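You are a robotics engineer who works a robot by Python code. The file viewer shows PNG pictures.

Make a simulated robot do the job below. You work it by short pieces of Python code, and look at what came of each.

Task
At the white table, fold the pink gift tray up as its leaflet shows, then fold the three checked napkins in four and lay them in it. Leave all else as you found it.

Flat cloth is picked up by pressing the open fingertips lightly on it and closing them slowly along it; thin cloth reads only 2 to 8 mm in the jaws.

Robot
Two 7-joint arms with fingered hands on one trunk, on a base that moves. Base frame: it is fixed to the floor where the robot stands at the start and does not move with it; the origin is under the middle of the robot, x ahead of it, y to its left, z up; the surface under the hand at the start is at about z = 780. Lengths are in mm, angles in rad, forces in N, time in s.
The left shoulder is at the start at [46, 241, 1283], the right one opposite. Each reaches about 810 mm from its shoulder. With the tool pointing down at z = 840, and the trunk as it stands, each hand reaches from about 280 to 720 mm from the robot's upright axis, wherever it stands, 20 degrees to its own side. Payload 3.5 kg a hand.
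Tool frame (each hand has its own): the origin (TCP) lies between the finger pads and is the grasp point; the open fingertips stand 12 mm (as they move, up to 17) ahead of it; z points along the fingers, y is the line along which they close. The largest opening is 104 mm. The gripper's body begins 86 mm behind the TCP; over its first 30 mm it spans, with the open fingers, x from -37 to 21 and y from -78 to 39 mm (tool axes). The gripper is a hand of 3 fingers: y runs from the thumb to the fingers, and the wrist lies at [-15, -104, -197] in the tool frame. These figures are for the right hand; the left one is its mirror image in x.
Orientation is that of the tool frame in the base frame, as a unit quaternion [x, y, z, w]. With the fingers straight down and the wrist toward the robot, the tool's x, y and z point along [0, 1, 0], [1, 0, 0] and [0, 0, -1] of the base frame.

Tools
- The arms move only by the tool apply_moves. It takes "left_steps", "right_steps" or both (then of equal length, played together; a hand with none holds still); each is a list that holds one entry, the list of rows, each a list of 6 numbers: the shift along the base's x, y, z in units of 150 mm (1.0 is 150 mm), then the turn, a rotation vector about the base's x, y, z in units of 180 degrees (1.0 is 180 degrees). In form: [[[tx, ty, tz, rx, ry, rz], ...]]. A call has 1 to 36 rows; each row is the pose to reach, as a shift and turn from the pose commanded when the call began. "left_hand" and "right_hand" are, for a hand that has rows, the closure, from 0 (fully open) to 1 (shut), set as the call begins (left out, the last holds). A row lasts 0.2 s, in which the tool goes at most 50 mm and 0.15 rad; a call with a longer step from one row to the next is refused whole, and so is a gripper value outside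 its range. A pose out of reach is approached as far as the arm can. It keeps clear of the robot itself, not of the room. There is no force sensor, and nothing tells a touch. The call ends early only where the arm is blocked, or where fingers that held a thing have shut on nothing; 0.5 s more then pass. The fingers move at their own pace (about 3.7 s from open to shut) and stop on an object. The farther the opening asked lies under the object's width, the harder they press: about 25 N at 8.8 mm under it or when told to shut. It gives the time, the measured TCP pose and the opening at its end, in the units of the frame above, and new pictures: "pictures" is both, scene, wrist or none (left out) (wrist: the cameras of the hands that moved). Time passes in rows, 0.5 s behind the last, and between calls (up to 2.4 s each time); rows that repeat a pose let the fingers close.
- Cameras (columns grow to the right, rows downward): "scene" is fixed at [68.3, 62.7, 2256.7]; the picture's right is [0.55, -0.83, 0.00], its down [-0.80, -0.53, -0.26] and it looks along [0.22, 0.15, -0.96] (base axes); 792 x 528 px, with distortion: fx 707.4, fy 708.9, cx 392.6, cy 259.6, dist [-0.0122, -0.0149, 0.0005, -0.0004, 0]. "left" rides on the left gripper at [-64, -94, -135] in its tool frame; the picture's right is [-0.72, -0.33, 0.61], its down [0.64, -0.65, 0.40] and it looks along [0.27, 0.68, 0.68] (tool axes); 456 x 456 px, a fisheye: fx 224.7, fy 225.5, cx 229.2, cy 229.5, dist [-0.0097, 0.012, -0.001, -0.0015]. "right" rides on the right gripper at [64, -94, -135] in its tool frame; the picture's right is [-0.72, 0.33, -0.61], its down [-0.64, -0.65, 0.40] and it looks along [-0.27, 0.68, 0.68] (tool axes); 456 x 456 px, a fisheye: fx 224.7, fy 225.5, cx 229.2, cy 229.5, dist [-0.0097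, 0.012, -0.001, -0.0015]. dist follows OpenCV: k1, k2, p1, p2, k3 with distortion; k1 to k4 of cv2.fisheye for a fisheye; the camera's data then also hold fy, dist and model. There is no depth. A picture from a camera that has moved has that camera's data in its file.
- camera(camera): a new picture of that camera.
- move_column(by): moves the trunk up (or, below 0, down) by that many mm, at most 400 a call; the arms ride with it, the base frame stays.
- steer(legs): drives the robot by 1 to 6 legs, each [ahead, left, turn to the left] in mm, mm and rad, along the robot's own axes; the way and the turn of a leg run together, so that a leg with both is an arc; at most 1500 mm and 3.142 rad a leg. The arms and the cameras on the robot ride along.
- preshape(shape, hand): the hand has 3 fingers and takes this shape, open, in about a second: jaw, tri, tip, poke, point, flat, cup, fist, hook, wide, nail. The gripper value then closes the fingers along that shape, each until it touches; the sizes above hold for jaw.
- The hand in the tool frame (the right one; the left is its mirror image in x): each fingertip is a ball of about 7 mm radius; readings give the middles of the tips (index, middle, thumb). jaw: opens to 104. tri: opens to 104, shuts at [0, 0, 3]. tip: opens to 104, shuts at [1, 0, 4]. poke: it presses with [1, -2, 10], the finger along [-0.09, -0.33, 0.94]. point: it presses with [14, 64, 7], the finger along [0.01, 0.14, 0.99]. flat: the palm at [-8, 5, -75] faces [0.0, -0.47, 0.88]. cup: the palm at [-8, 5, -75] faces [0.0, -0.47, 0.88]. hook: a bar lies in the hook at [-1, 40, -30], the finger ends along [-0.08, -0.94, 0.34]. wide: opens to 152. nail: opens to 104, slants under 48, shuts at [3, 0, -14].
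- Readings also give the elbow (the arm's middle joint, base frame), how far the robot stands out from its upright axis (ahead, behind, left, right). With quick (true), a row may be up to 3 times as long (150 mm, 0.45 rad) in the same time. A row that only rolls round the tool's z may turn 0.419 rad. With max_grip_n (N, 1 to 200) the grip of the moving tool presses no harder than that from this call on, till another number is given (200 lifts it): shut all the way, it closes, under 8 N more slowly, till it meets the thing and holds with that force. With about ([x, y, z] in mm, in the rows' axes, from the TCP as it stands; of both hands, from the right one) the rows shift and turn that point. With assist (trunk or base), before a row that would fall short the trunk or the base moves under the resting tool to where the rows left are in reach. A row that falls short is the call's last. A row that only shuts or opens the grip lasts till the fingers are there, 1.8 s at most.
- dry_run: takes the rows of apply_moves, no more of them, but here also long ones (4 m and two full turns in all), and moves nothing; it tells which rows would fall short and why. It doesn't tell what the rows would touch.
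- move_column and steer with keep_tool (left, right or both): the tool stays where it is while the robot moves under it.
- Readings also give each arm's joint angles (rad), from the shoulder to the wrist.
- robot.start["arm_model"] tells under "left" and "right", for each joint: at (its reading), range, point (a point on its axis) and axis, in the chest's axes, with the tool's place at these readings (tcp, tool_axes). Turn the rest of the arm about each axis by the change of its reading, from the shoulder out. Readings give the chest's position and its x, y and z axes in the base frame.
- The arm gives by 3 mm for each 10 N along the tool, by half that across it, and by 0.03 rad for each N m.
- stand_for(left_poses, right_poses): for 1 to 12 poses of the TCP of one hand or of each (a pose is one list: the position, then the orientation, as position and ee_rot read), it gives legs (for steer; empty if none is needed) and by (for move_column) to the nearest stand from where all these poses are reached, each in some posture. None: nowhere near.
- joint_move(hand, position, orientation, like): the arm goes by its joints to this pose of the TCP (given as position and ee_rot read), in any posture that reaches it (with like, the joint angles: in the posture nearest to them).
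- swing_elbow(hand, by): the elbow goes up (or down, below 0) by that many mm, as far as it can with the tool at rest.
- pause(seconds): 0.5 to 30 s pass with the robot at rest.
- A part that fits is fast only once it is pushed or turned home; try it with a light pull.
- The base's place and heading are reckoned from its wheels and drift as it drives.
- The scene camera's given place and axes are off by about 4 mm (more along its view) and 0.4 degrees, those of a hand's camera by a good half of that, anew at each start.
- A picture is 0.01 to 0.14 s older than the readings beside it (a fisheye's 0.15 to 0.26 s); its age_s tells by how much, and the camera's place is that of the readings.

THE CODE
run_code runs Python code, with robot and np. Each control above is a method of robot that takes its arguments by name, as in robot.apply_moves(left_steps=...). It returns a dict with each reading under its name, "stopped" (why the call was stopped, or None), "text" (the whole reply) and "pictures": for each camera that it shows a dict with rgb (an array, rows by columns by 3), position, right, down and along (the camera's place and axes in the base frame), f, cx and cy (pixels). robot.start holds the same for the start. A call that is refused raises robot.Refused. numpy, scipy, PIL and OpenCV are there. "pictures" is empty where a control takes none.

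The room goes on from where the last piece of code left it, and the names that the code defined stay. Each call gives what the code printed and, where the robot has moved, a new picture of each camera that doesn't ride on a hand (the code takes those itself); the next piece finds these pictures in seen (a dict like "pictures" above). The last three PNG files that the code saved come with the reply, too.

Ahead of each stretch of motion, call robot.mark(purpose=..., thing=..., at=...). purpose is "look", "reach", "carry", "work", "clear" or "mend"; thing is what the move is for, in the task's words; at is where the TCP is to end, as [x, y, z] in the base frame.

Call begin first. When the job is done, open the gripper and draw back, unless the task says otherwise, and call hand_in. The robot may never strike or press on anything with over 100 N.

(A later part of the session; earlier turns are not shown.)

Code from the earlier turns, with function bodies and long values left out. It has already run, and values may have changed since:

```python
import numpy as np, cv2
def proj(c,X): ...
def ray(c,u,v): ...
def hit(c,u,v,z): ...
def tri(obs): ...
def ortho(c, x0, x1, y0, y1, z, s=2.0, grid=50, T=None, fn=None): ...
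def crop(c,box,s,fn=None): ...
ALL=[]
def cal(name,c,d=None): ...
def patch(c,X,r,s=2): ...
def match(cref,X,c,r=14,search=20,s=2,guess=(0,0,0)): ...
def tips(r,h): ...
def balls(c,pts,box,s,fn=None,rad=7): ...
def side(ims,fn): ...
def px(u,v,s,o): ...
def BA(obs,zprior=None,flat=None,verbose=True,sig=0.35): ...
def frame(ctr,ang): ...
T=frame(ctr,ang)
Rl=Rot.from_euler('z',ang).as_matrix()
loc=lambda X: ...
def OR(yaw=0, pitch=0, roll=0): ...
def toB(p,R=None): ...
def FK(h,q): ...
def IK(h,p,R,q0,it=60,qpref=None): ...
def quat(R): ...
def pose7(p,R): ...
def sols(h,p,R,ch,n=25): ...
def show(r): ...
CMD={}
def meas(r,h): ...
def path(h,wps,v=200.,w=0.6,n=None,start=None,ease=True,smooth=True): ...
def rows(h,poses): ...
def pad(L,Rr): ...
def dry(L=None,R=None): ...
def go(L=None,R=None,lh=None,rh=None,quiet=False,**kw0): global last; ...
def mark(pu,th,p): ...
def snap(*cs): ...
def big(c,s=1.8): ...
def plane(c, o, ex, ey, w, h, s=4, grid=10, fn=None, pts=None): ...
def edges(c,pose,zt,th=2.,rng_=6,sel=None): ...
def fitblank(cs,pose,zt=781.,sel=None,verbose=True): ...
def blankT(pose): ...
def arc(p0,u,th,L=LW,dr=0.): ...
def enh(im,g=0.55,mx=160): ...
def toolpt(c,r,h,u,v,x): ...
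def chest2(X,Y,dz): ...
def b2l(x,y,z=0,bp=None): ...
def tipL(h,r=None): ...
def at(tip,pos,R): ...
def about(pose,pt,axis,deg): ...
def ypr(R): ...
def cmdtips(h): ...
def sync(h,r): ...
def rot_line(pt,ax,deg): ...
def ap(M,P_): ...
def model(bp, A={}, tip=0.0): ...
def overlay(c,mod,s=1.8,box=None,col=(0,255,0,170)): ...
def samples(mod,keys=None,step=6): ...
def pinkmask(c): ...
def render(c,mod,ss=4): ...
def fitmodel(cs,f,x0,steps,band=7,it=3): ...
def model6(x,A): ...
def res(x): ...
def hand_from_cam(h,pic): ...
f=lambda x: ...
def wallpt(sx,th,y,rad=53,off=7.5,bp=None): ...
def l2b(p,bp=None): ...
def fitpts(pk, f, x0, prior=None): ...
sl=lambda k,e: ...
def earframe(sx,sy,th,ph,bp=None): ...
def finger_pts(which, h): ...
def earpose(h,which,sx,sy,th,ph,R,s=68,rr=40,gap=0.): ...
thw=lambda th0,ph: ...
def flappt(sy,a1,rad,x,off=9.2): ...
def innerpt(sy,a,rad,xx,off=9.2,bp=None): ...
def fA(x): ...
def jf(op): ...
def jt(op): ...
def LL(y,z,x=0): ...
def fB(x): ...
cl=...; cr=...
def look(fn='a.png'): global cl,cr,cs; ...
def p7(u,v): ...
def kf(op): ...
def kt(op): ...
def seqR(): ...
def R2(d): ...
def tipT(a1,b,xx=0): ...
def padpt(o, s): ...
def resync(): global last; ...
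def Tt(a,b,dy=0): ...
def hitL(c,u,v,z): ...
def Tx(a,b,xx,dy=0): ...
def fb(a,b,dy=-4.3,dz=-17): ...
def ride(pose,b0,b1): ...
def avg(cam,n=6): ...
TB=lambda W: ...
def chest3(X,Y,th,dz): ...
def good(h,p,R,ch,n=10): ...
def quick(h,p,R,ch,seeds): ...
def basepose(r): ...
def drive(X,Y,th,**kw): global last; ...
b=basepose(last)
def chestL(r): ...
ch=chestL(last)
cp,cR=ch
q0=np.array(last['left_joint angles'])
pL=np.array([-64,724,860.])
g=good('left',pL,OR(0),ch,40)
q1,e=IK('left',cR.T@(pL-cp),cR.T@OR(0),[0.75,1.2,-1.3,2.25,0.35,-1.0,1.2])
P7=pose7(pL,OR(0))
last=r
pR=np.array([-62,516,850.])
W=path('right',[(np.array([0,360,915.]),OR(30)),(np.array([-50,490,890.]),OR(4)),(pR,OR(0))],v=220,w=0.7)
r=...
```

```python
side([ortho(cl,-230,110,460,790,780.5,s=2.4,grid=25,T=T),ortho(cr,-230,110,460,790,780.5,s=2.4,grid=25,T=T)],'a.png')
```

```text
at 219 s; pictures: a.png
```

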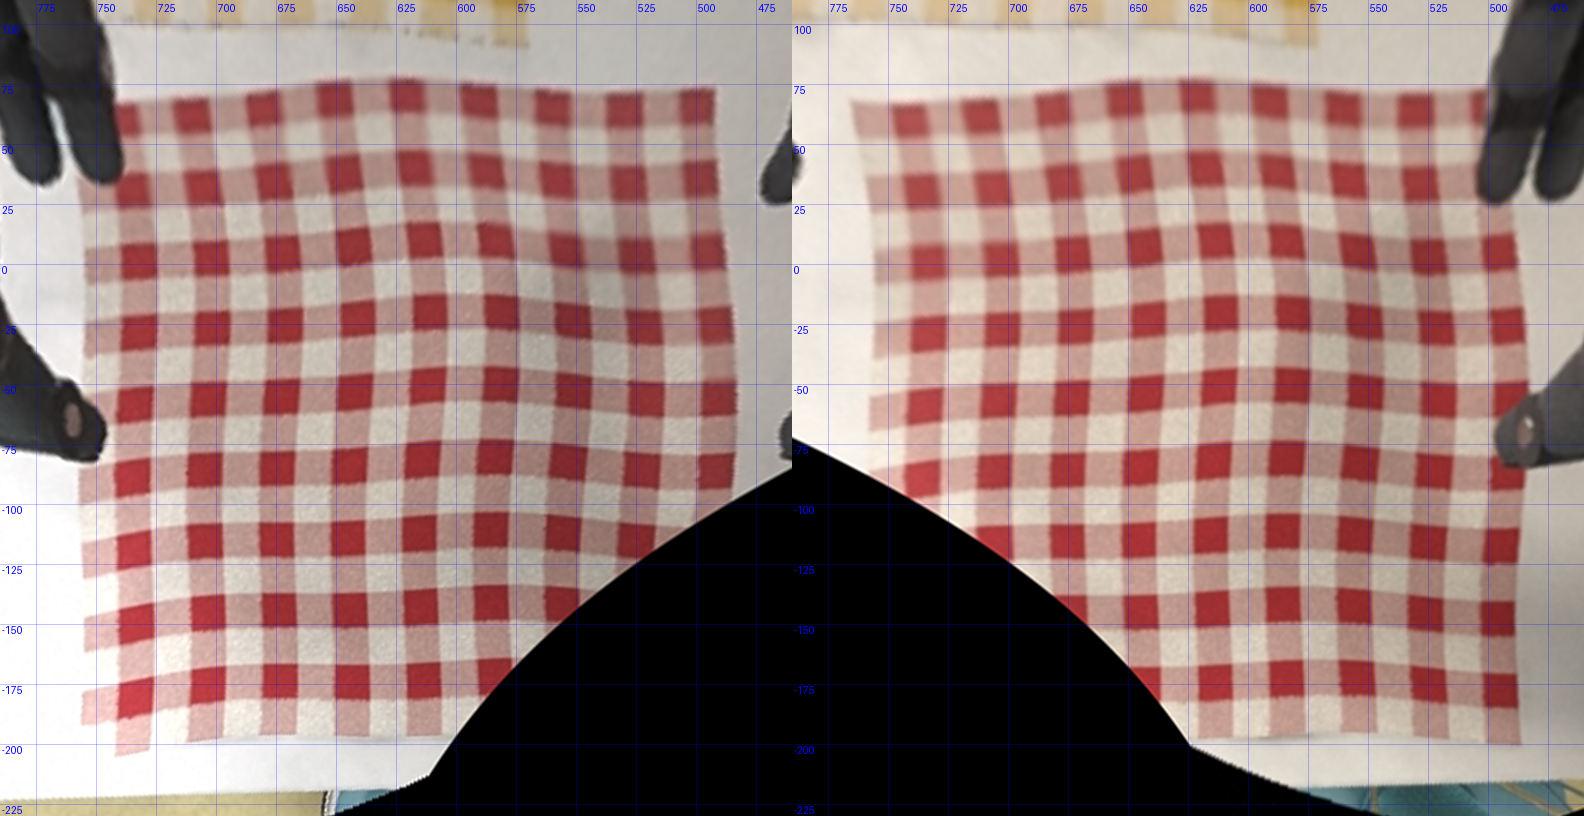

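```python
aL=np.array([-65.5,725,791.5]);aR=np.array([-63.5,515,791.5])
L=path('left',[(aL+[0,0,8],OR(0))],n=4)+[(aL+[0,0,3],OR(0)),(aL,OR(0))]
R=path('right',[(aR+[0,0,8],OR(0))],n=4)+[(aR+[0,0,3],OR(0)),(aR,OR(0))]
dry(L,R);mark('reach','red napkin',aR)
r=go(L,R);print(r['left_fingertips'],r['right_fingertips']);look()
```

```text
DRY: every row is in reach
L p [-65.1 723.6 792.1] ypr [ 0.1 -0.1 -0.1] gap 59.2 jaw elbow [-314.  927. 1138.] q [ 0.57  1.24 -1.34  2.1   0.07 -0.85  1.45]
    off [ 0.4 -1.4  0.6] tips [[-27.9, 717.8, 787.9], [-28.1, 734.3, 788.0], [-103.0, 723.6, 789.7]]
R p [-62.3 514.4 792.2] ypr [ 0.1 -0.1 -0.2] gap 58.2 jaw elbow [-193.  222. 1004.] q [ 0.72 -0.08 -1.52  1.49 -0.02 -1.58  1.52]
    off [ 1.2 -0.6  0.7] tips [[-24.8, 519.1, 788.2], [-24.4, 503.6, 788.4], [-99.9, 514.0, 789.5]]
t 220.3 stopped None chest [-391.  409. 1247.] pitch 5.5 base [50.8, 350.0, 0.15]
[[-5.8, 37.2, 4.2], [10.7, 37.0, 4.0], [0.1, -37.9, 2.5]] [[4.6, 37.5, 3.9], [-10.9, 37.8, 3.8], [-0.3, -37.6, 2.8]]
at 220 s; pictures: scene, a.png
```

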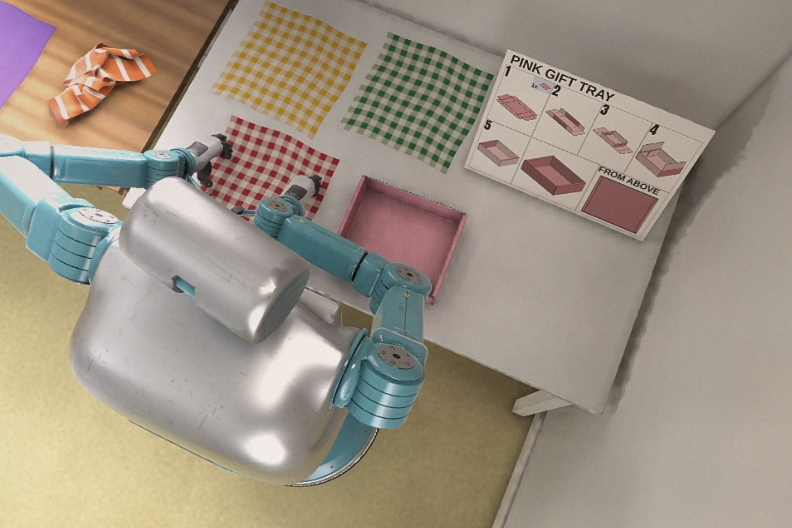

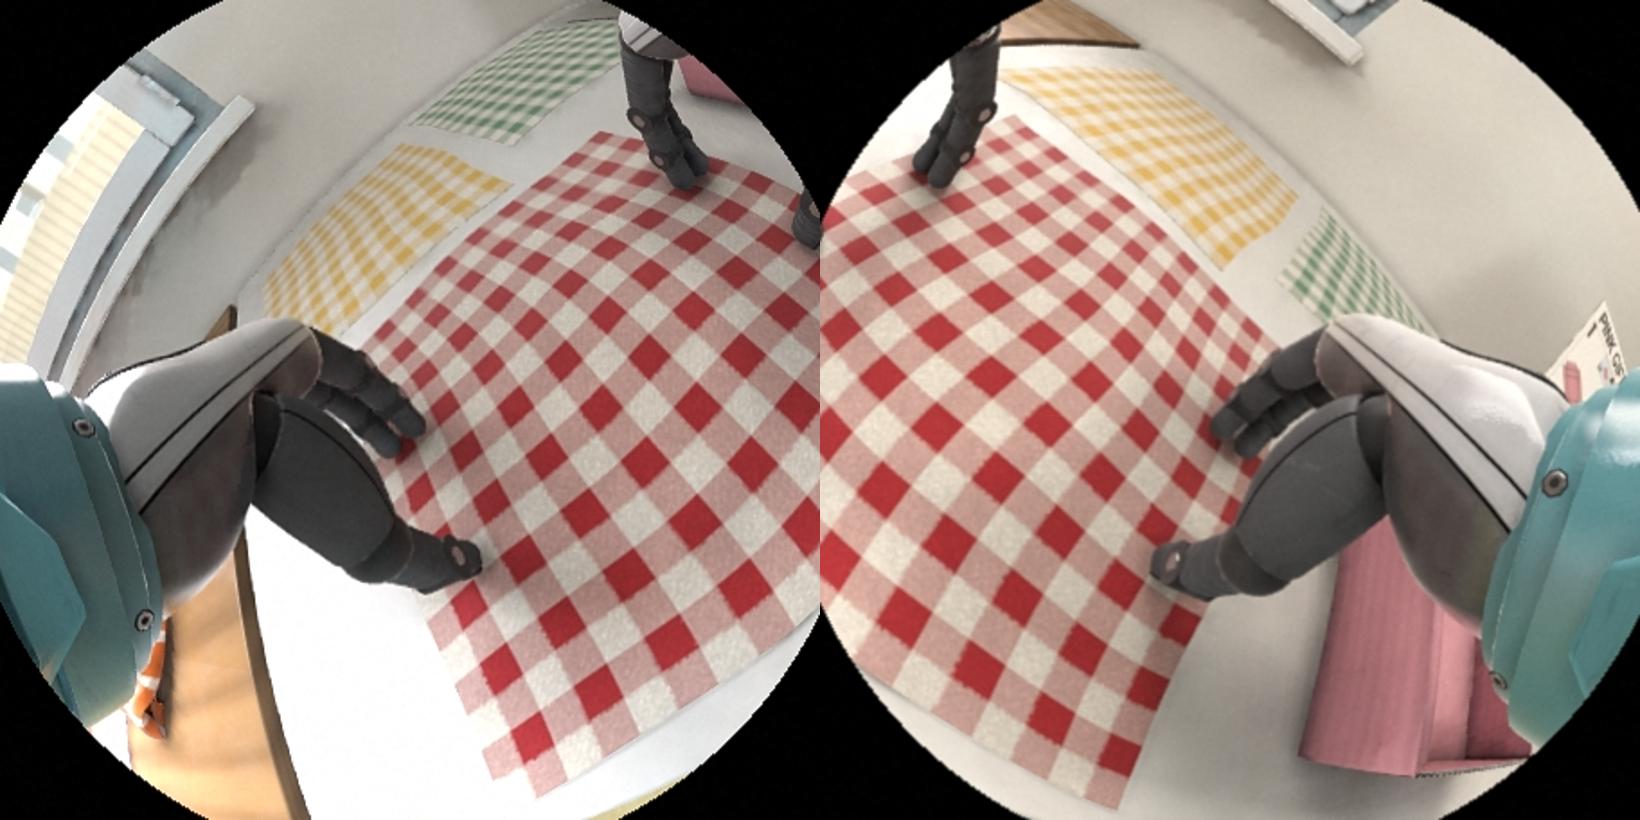

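```python
aL[2]=aR[2]=789.0;aR[0]-=0.7
mark('work','red napkin',aR)
r=go([(aL,OR(0,0.8))],[(aR,OR(0,0.8))]);print(r['left_fingertips'],r['right_fingertips'])
```

```text
L p [-65.1 724.  791.8] ypr [0.1 0.5 0.1] gap 59.1 jaw elbow [-315.  927. 1137.] q [ 0.56  1.24 -1.33  2.1   0.04 -0.85  1.46]
    off [ 0.4 -1.   2.8] tips [[-27.8, 718.3, 787.9], [-28.1, 734.8, 788.1], [-102.9, 724.0, 789.0]]
R p [-63.3 514.1 791.4] ypr [0.1 0.6 0. ] gap 58.2 jaw elbow [-194.  220. 1003.] q [ 0.72 -0.07 -1.52  1.5  -0.04 -1.57  1.53]
    off [ 0.9 -0.9  2.4] tips [[-25.8, 518.8, 787.9], [-25.5, 503.3, 788.0], [-100.9, 513.7, 788.2]]
t 220.9 stopped None chest [-391.  409. 1248.] pitch 5.5 base [50.8, 350.0, 0.15]
[[-5.8, 37.2, 4.2], [10.7, 37.0, 4.0], [0.1, -37.9, 2.5]] [[4.6, 37.5, 3.9], [-10.9, 37.8, 3.8], [-0.3, -37.6, 2.8]]
at 221 s; pictures: scene
```

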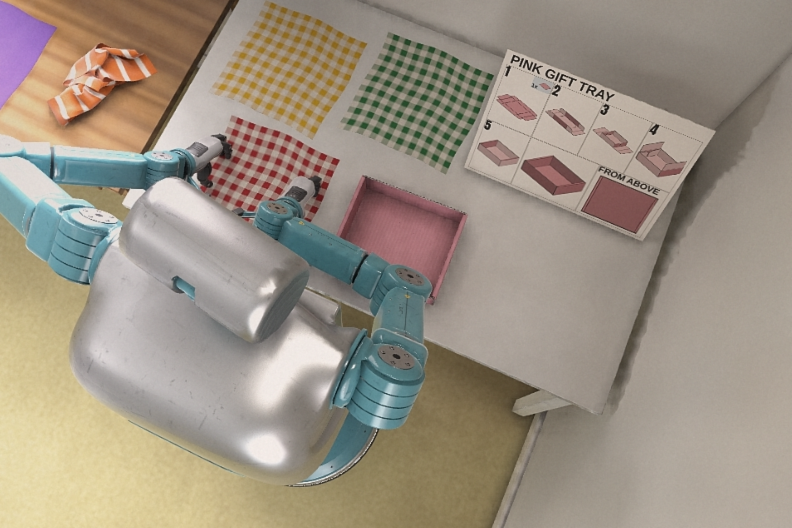

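```python
r=go([(aL,OR(0,1.6))]*5,[(aR,OR(0,1.2))]*5,lh=1-30/104,rh=1-30/104,max_grip_n=25);print(r['left_fingertips'],r['right_fingertips']);look()
```

```text
L p [-65.4 723.8 789.5] ypr [-0.3  1.2 -0.2] gap 16.7 jaw elbow [-316.  927. 1137.] q [ 0.54  1.24 -1.33  2.09  0.01 -0.83  1.48]
    off [ 0.1 -1.2  0.5] tips [[-59.1, 718.3, 788.7], [-55.3, 734.2, 787.7], [-74.5, 723.4, 789.1]]
R p [-62.5 514.3 791.5] ypr [ 0.1  1.2 -0. ] gap 29.3 jaw elbow [-195.  220. 1003.] q [ 0.72 -0.07 -1.53  1.5  -0.05 -1.57  1.53]
    off [ 1.7 -0.7  2.5] tips [[-40.0, 520.1, 787.8], [-40.6, 502.9, 789.7], [-82.2, 514.6, 790.2]]
t 222.4 stopped None chest [-391.  409. 1247.] pitch 5.5 base [50.8, 350.0, 0.15]
[[-5.5, 6.3, 0.9], [10.4, 10.0, 2.0], [-0.5, -9.1, 0.2]] [[5.8, 22.4, 4.2], [-11.4, 21.8, 2.3], [0.4, -19.7, 0.9]]
at 223 s; pictures: scene, a.png
```

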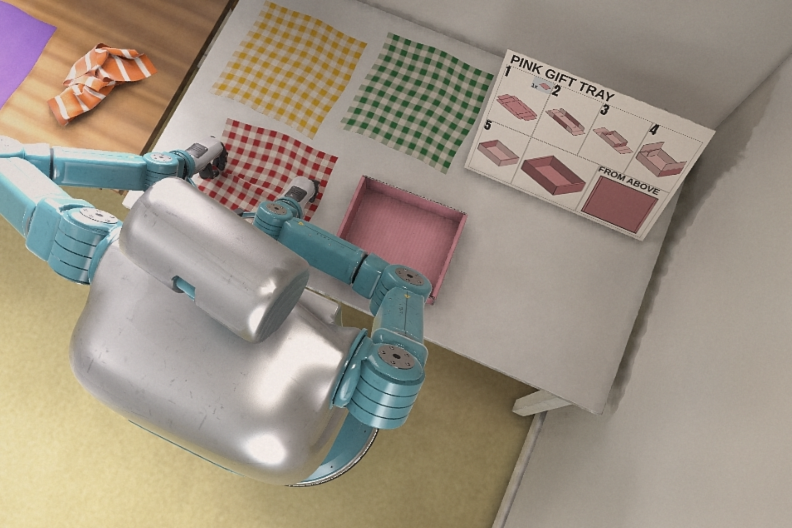

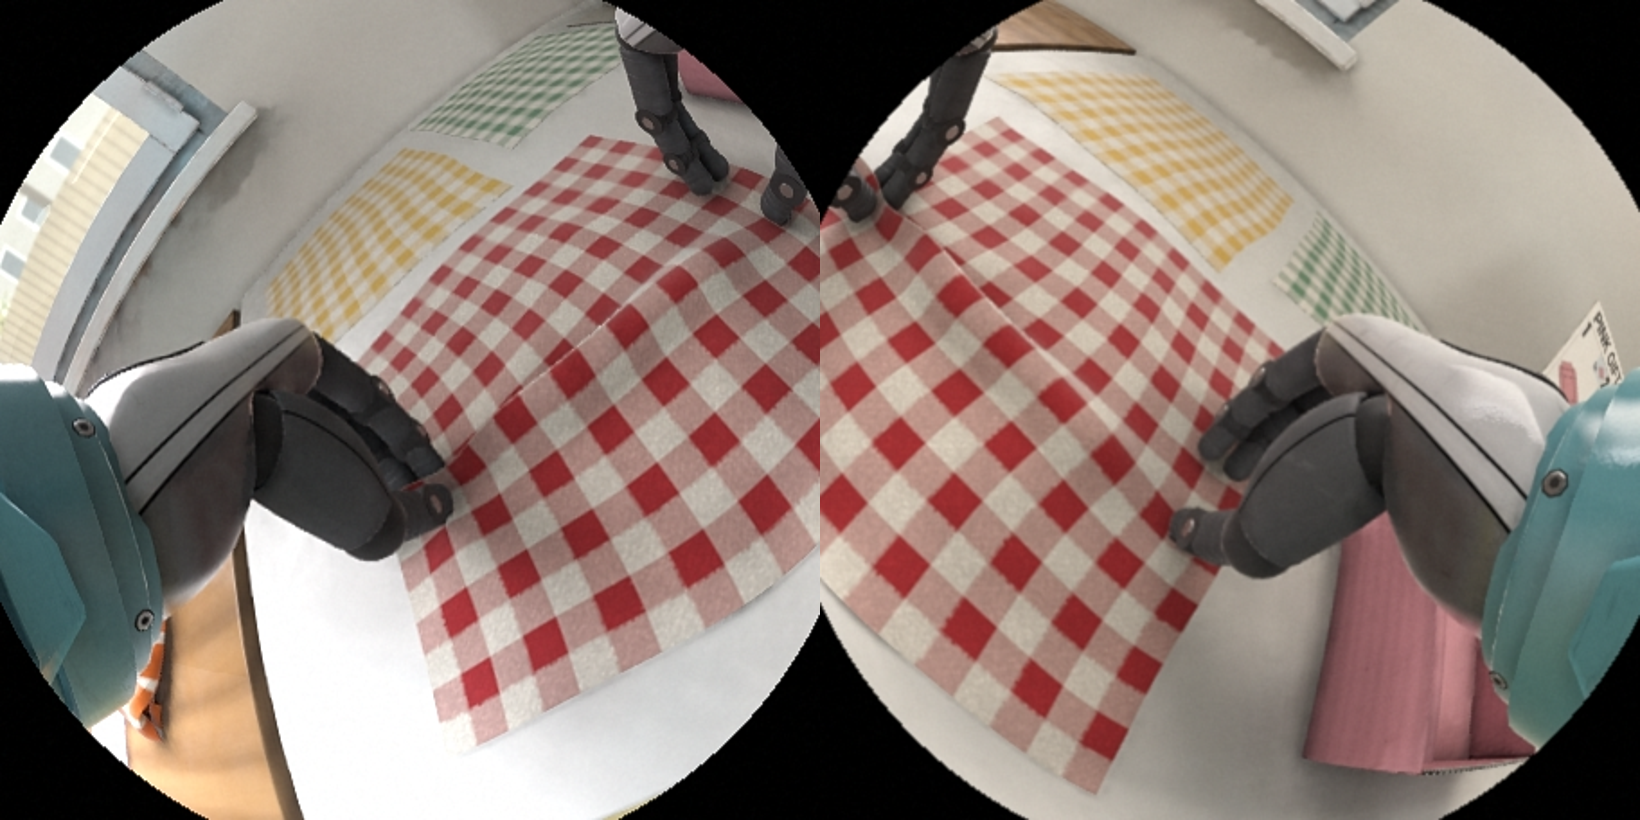

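```python
r=go([(aL,OR(0,1.6))]*4,[(aR,OR(0,1.2))]*4,lh=1,rh=1);print(r['left_fingertips'],r['right_fingertips']);look()
```

```text
L p [-64.4 723.1 791.7] ypr [-0.3  1.4 -0.2] gap 0.0 jaw elbow [-316.  927. 1138.] q [ 0.55  1.24 -1.33  2.1   0.01 -0.83  1.48]
    off [ 1.1 -1.9  2.7] tips [[-63.9, 717.6, 787.3], [-67.2, 734.9, 790.4], [-74.0, 723.4, 789.4]]
R p [-63.  513.5 791.4] ypr [ 0.1  1.2 -0.2] gap 0.0 jaw elbow [-195.  220. 1003.] q [ 0.71 -0.07 -1.53  1.5  -0.05 -1.58  1.53]
    off [ 1.2 -1.5  2.4] tips [[-60.6, 519.2, 786.7], [-63.7, 505.0, 788.2], [-66.1, 513.4, 788.1]]
t 225.3 stopped None chest [-391.  409. 1247.] pitch 5.5 base [50.8, 350.0, 0.15]
[[-5.5, 0.4, 4.4], [11.8, -2.9, 1.2], [0.3, -9.7, 2.1]] [[5.7, 2.3, 4.7], [-8.5, -0.8, 3.2], [-0.1, -3.2, 3.2]]
at 225 s; pictures: scene, a.png
```

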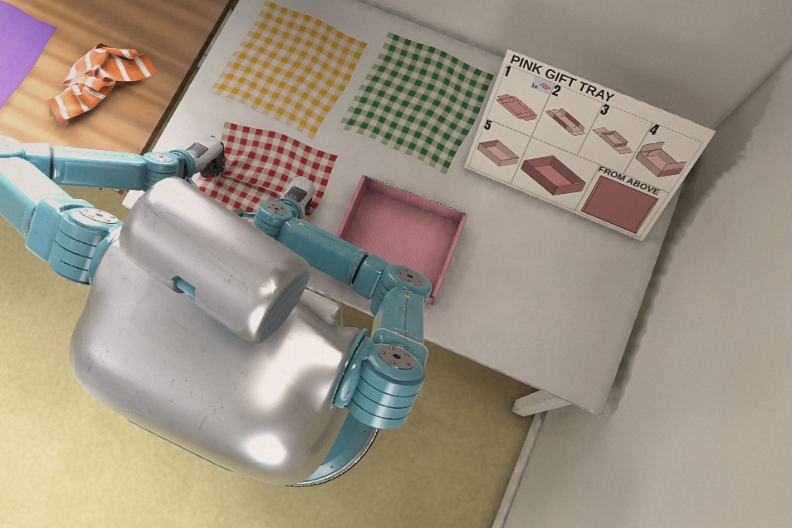

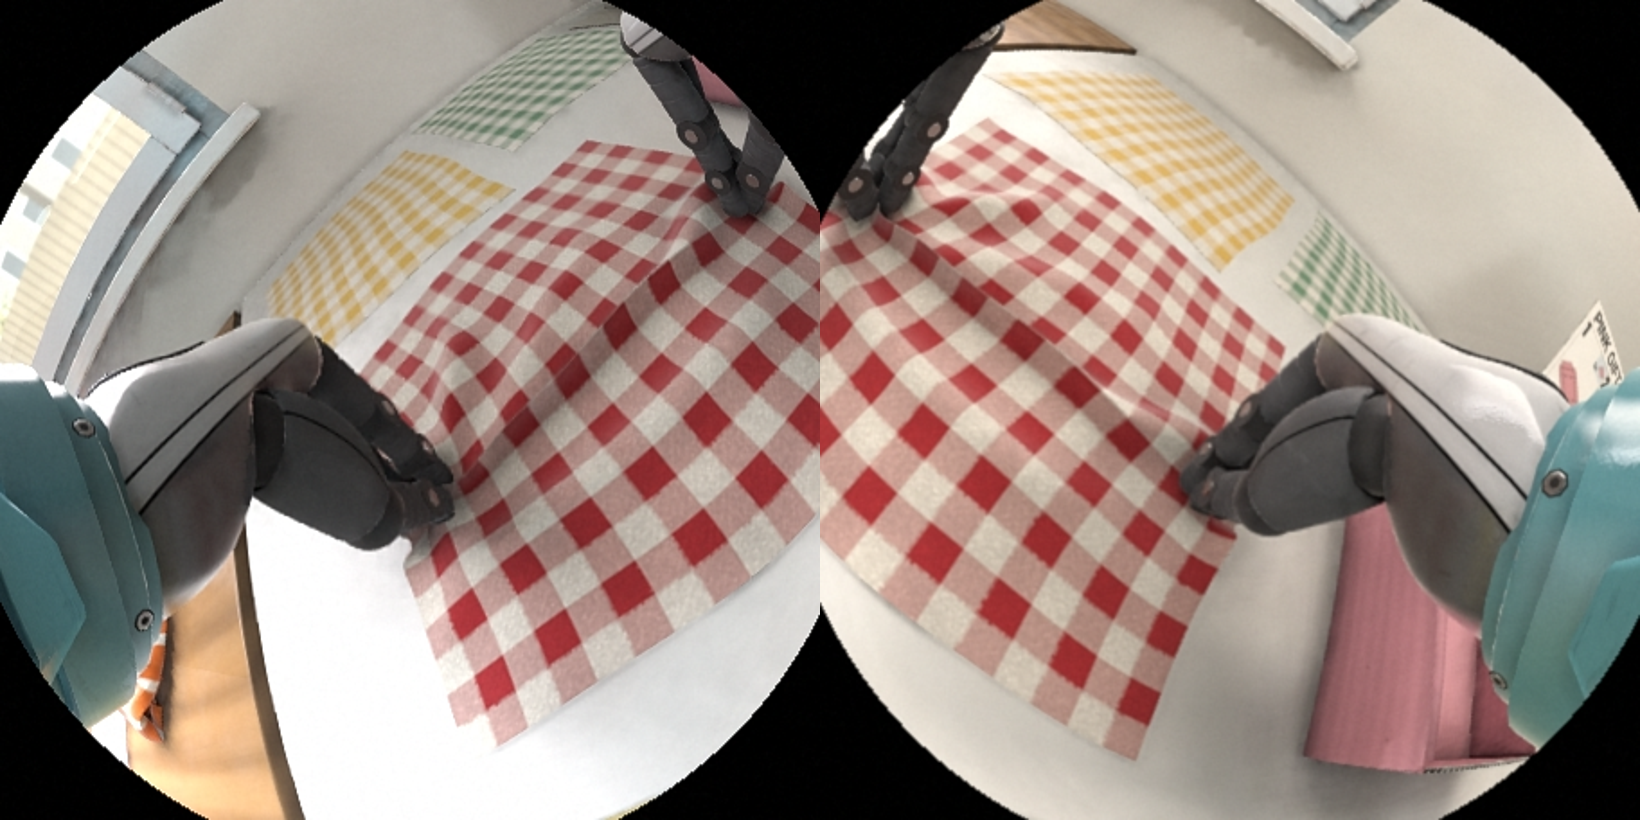

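```python
d=np.array([12,-6,52.])
L=path('left',[(aL+[0,0,15],OR(0,1)),(aL+d,OR(0))],v=80);R=path('right',[(aR+[0,0,15],OR(0,1)),(aR+d,OR(0))],v=80,n=len(L))
mark('work','red napkin',aR+d)
r=go(L,R);print(r['left_fingertips'],r['right_fingertips']);look()
```

```text
L p [-53.7 717.9 840.7] ypr [-0.3 -0.3 -0.2] gap 0.0 jaw elbow [-313.  934. 1159.] q [ 0.65  1.3  -1.29  2.22  0.24 -0.92  1.34]
    off [-0.2 -1.1 -0.3] tips [[-52.7, 711.2, 836.9], [-55.5, 727.5, 837.4], [-64.1, 717.8, 838.1]]
R p [-51.2 508.1 841.7] ypr [ 0.1 -0.1 -0.1] gap 0.0 jaw elbow [-167.  214. 1025.] q [ 0.83 -0.05 -1.5   1.63  0.09 -1.69  1.51]
    off [ 1.  -0.9  0.7] tips [[-47.3, 515.2, 837.1], [-50.1, 497.1, 839.0], [-54.9, 506.7, 839.4]]
t 226.9 stopped None chest [-391.  409. 1248.] pitch 5.5 base [50.8, 350.0, 0.15]
[[-6.7, 1.1, 3.8], [9.6, -1.8, 3.3], [-0.2, -10.4, 2.6]] [[7.1, 4.0, 4.6], [-11.0, 1.1, 2.7], [-1.4, -3.7, 2.3]]
at 227 s; pictures: scene, a.png
```

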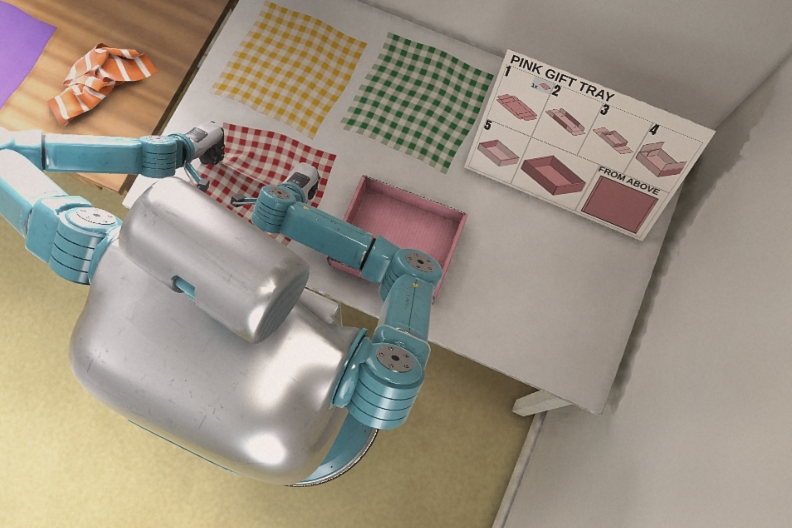

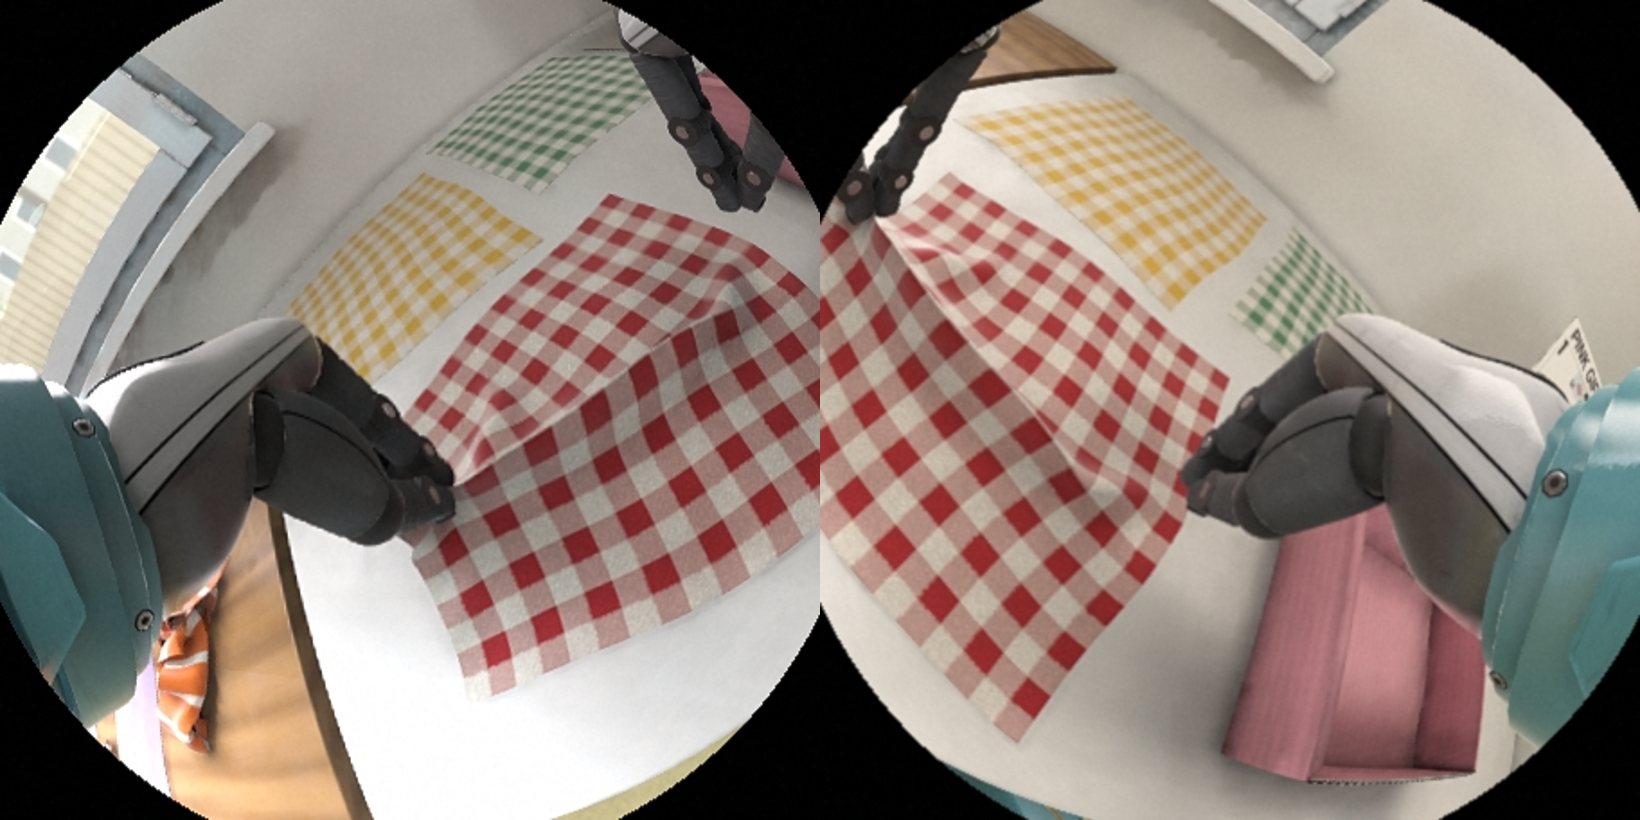

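```python
side([crop(cl,(190,200,330,340),5.5),crop(cr,(0,60,140,200),5.5)],'a.png')
side([ortho(cl,-230,110,460,790,780.5,s=2.4,grid=25,T=T),ortho(cr,-230,110,460,790,780.5,s=2.4,grid=25,T=T)],'b.png')
print(ALL[-6][0],ALL[-5][0])
pl=cal(*ALL[-6]);pr=cal(*ALL[-5])
side([crop(pl,(350,60,456,166),7),crop(pr,(150,210,270,330),6.2)],'c.png')
```

```text
left right
at 227 s; pictures: a.png, b.png, c.png
```

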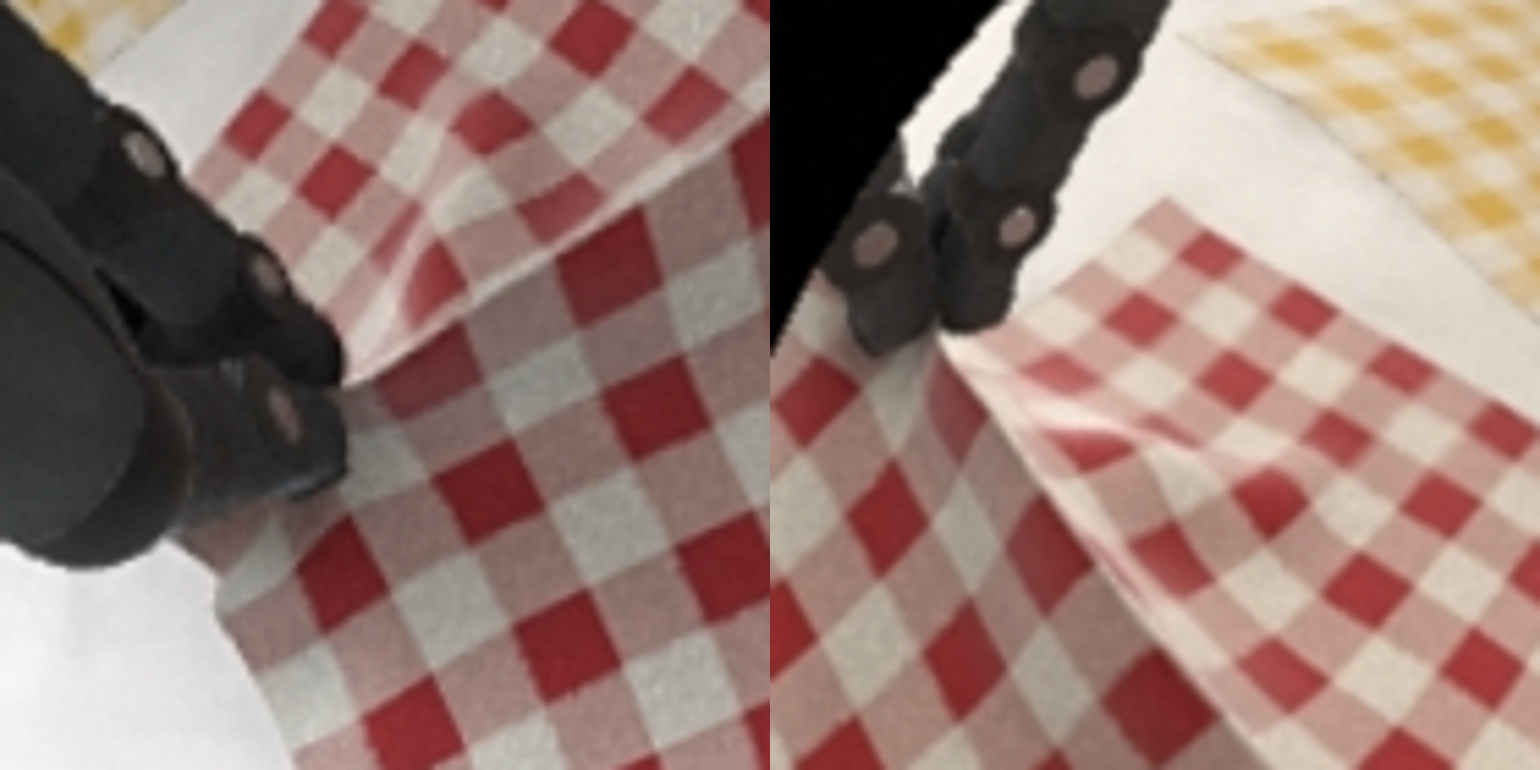

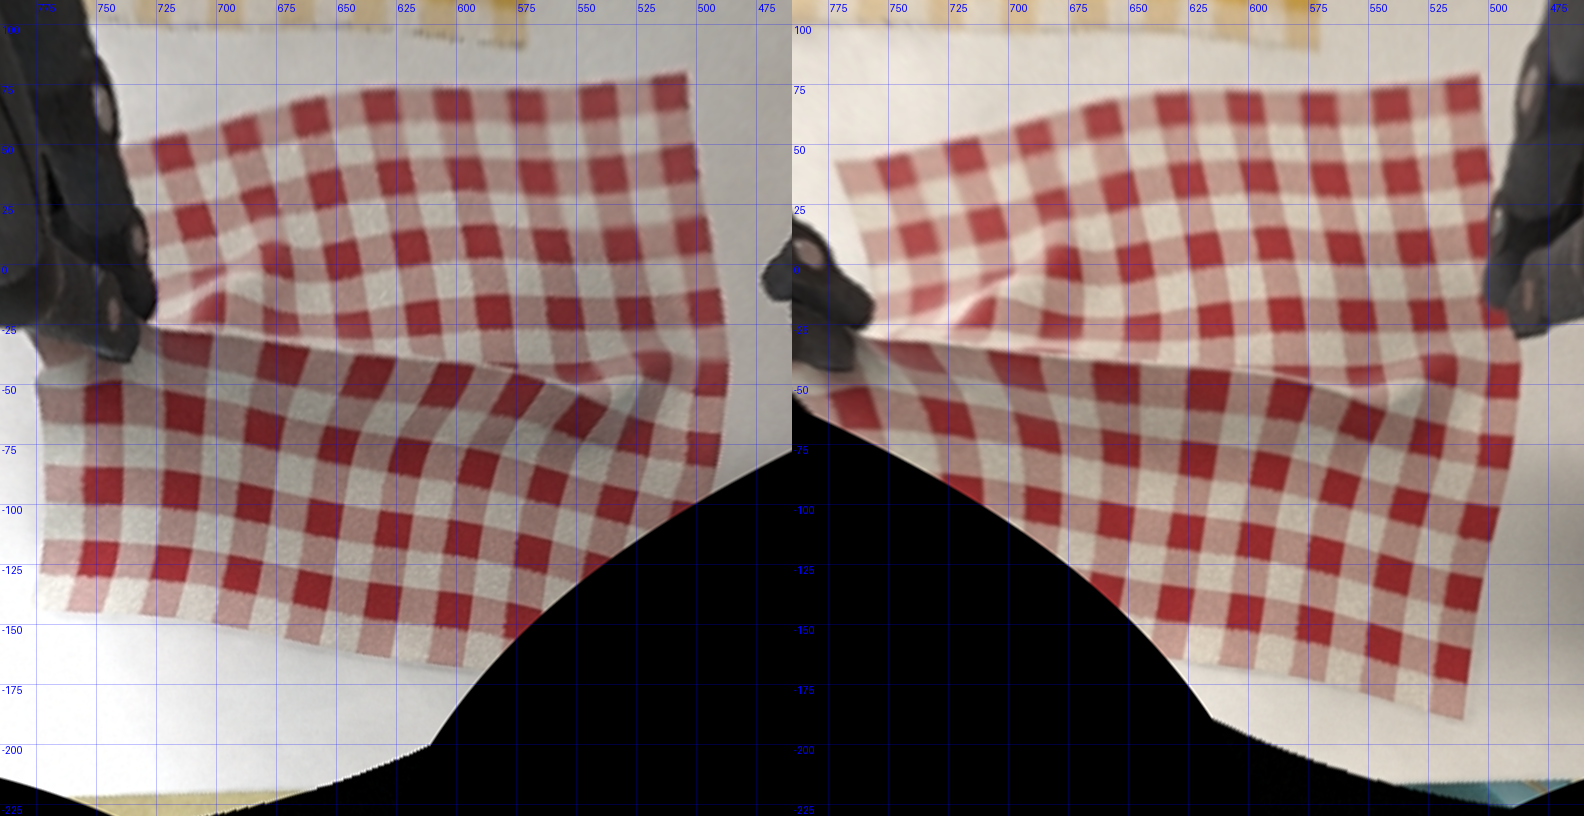

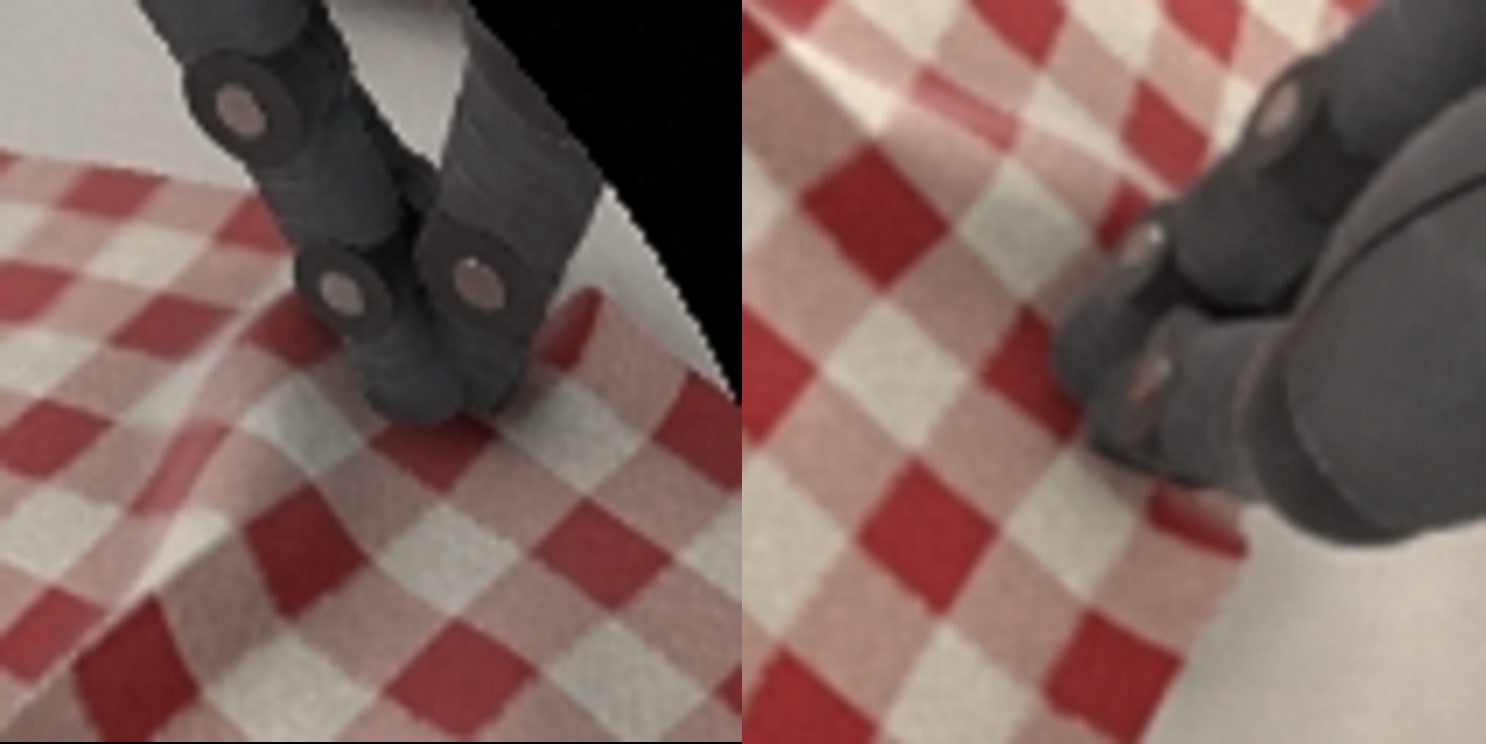

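```python
aR=np.array([-54.5,521,787.5])
R=path('right',[(aR+[0,0,10],OR(0,1))],n=4)+[(aR+[0,0,4],OR(0,1)),(aR,OR(0,1))]
dry(R=R);mark('mend','red napkin',aR)
r=go(R=R,rh=1-60/104);print(r['right_fingertips'])
R=[(aR,OR(0,p)) for p in np.r_[np.linspace(1,3.5,9),3.5,3.5]]
r=go(R=R,rh=1);print(r['right_fingertips']);look()
side([crop(cl,(350,60,456,166),7),crop(cr,(150,210,270,330),6.2)],'b.png')
```

```text
DRY: every row is in reach
L p [-53.9 717.8 840.6] ypr [-0.3 -0.3 -0.1] gap 0.0 jaw elbow [-313.  934. 1159.] q [ 0.65  1.3  -1.29  2.22  0.23 -0.92  1.34]
    off [-0.4 -1.2 -0.4] tips [[-52.9, 711.0, 836.8], [-55.7, 727.4, 837.3], [-64.3, 717.6, 838.1]]
R p [-53.  521.3 791.5] ypr [ 0.1  0.7 -0.1] gap 60.1 jaw elbow [-185.  229. 1013.] q [ 0.76 -0.1  -1.55  1.44  0.01 -1.55  1.55]
    off [1.5 0.3 4. ] tips [[-16.1, 527.2, 788.5], [-16.4, 510.9, 788.0], [-92.4, 519.9, 788.4]]
t 228.6 stopped None chest [-391.  409. 1248.] pitch 5.5 base [50.8, 350.0, 0.15]
[[5.8, 36.9, 3.5], [-10.5, 36.5, 4.0], [-1.3, -39.4, 2.6]]
L p [-54.2 717.7 840.8] ypr [-0.2 -0.2 -0.2] gap 0.0 jaw elbow [-313.  934. 1159.] q [ 0.65  1.3  -1.29  2.22  0.23 -0.92  1.34]
    off [-0.7 -1.3 -0.2] tips [[-53.2, 711.0, 837.0], [-56.0, 727.5, 838.4], [-63.5, 716.8, 837.6]]
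R p [-53.5 521.9 792.1] ypr [-0.1  3.3  0.2] gap 0.0 jaw elbow [-187.  228. 1011.] q [ 0.75 -0.1  -1.57  1.45 -0.04 -1.55  1.58]
    off [1.  0.9 4.6] tips [[-57.1, 528.2, 789.7], [-58.2, 509.4, 791.1], [-68.8, 521.3, 788.5]]
t 233.3 stopped None chest [-391.  409. 1248.] pitch 5.5 base [50.8, 350.0, 0.15]
[[6.3, -3.7, 2.2], [-12.5, -4.7, 0.7], [-0.6, -15.5, 2.7]]
at 233 s; pictures: scene, a.png, b.png
```

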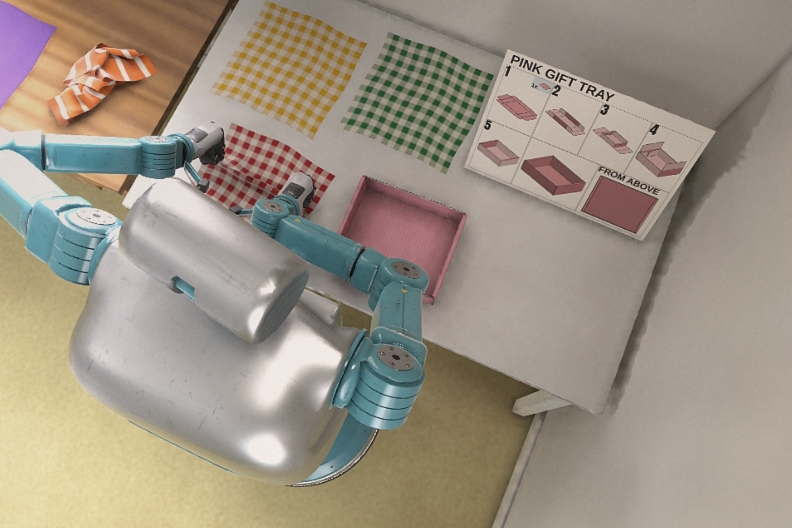

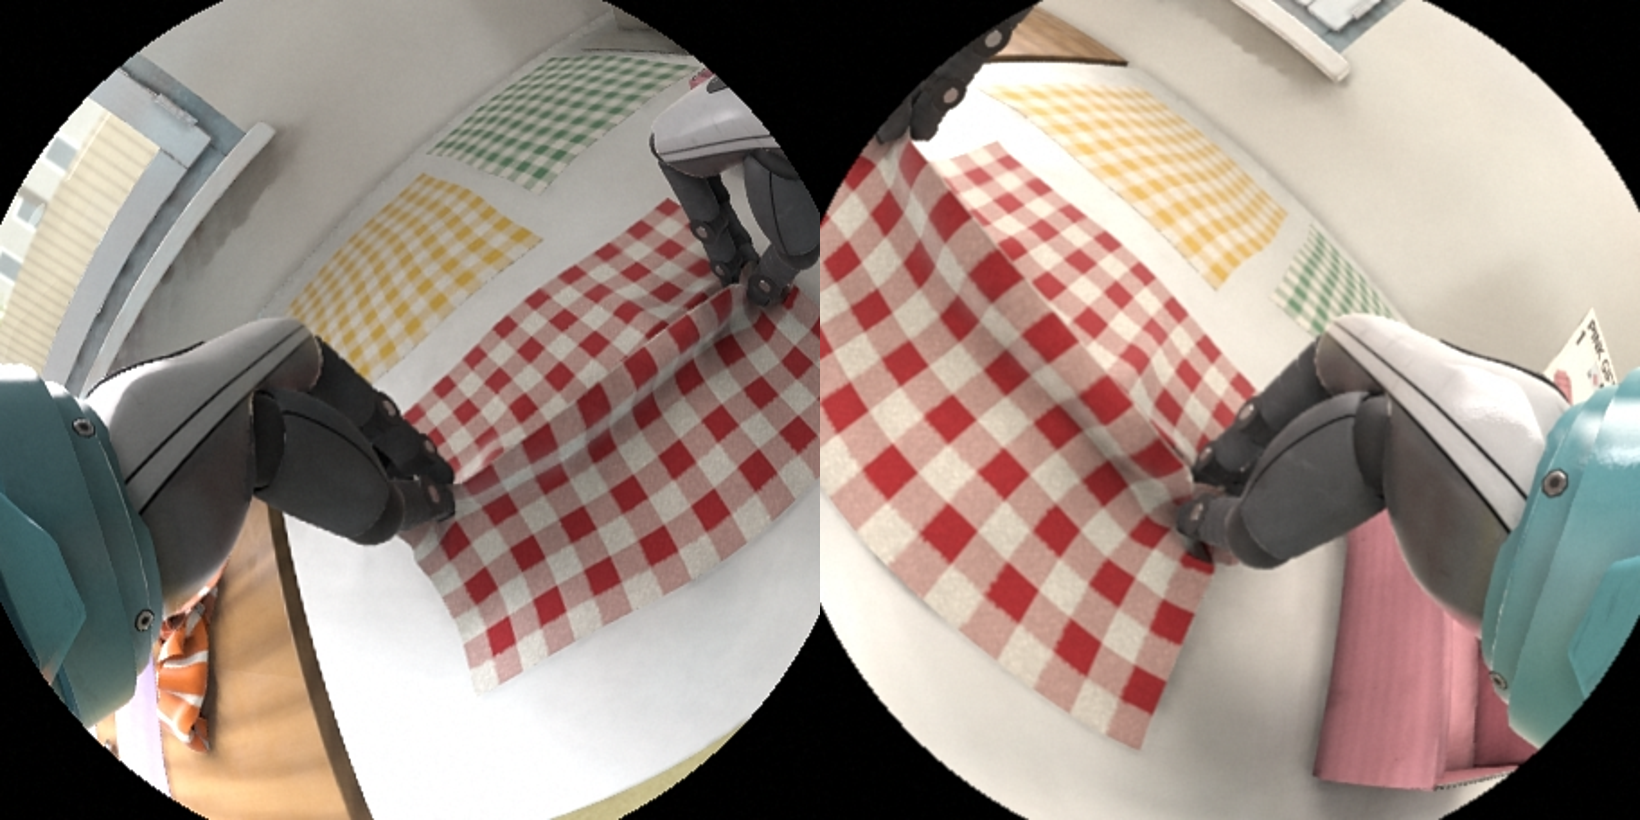

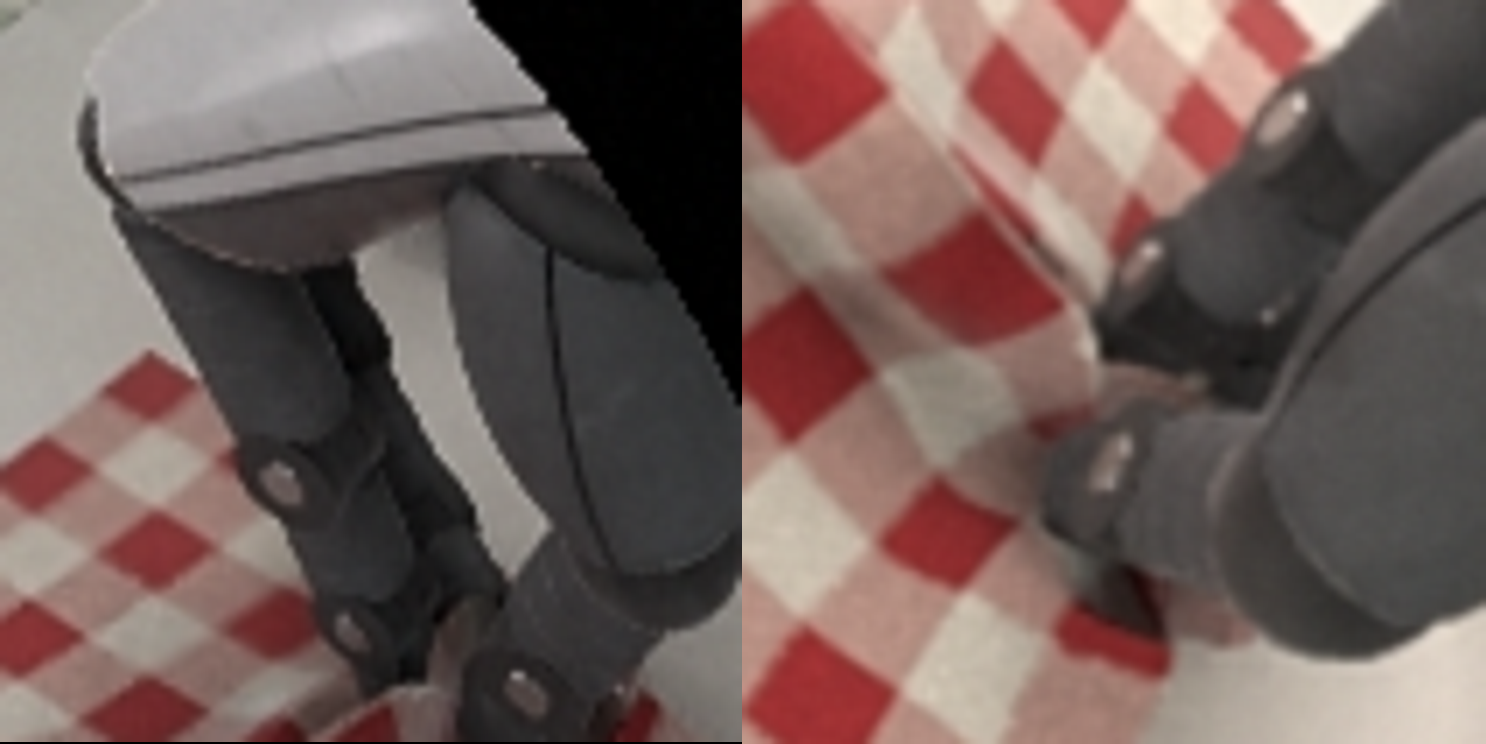

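```python
eL=np.array([10,690,940.]);eR=np.array([18,485,940.])
n=12
R=path('right',[(aR+[0,0,14],OR(0,2)),(np.array([-42,513,850.]),OR(0)),(eR,OR(0))],n=n)
L=[CMD['left']]*4+path('left',[(eL,OR(0))],n=n-4)
dry(L,R);mark('work','red napkin',eR)
r=go(L,R);print(r['left_fingertips'],r['right_fingertips']);look()
```

```text
DRY: every row is in reach
L p [ 10.3 688.7 939.7] ypr [-0.2 -0.3 -0.2] gap 0.0 jaw elbow [-268.  922. 1164.] q [ 0.93  1.2  -1.15  2.24  0.64 -1.18  1.12]
    off [ 0.3 -1.3 -0.3] tips [[11.4, 682.0, 935.9], [8.6, 698.5, 937.3], [1.1, 687.8, 936.5]]
R p [ 19.  484.8 941.1] ypr [ 0.1 -0.1  0.1] gap 0.0 jaw elbow [-110.  195. 1090.] q [ 1.11  0.02 -1.37  1.7   0.37 -1.75  1.43]
    off [ 1.  -0.2  1.1] tips [[16.8, 491.6, 939.0], [15.1, 472.8, 939.3], [5.3, 483.8, 938.8]]
t 236.1 stopped None chest [-391.  409. 1248.] pitch 5.5 base [50.8, 350.0, 0.15]
[[-6.7, 1.1, 3.8], [9.8, -1.8, 2.4], [-0.9, -9.2, 3.2]] [[6.8, -2.2, 2.1], [-12.0, -3.9, 1.8], [-0.9, -13.7, 2.3]]
at 237 s; pictures: scene, a.png
```

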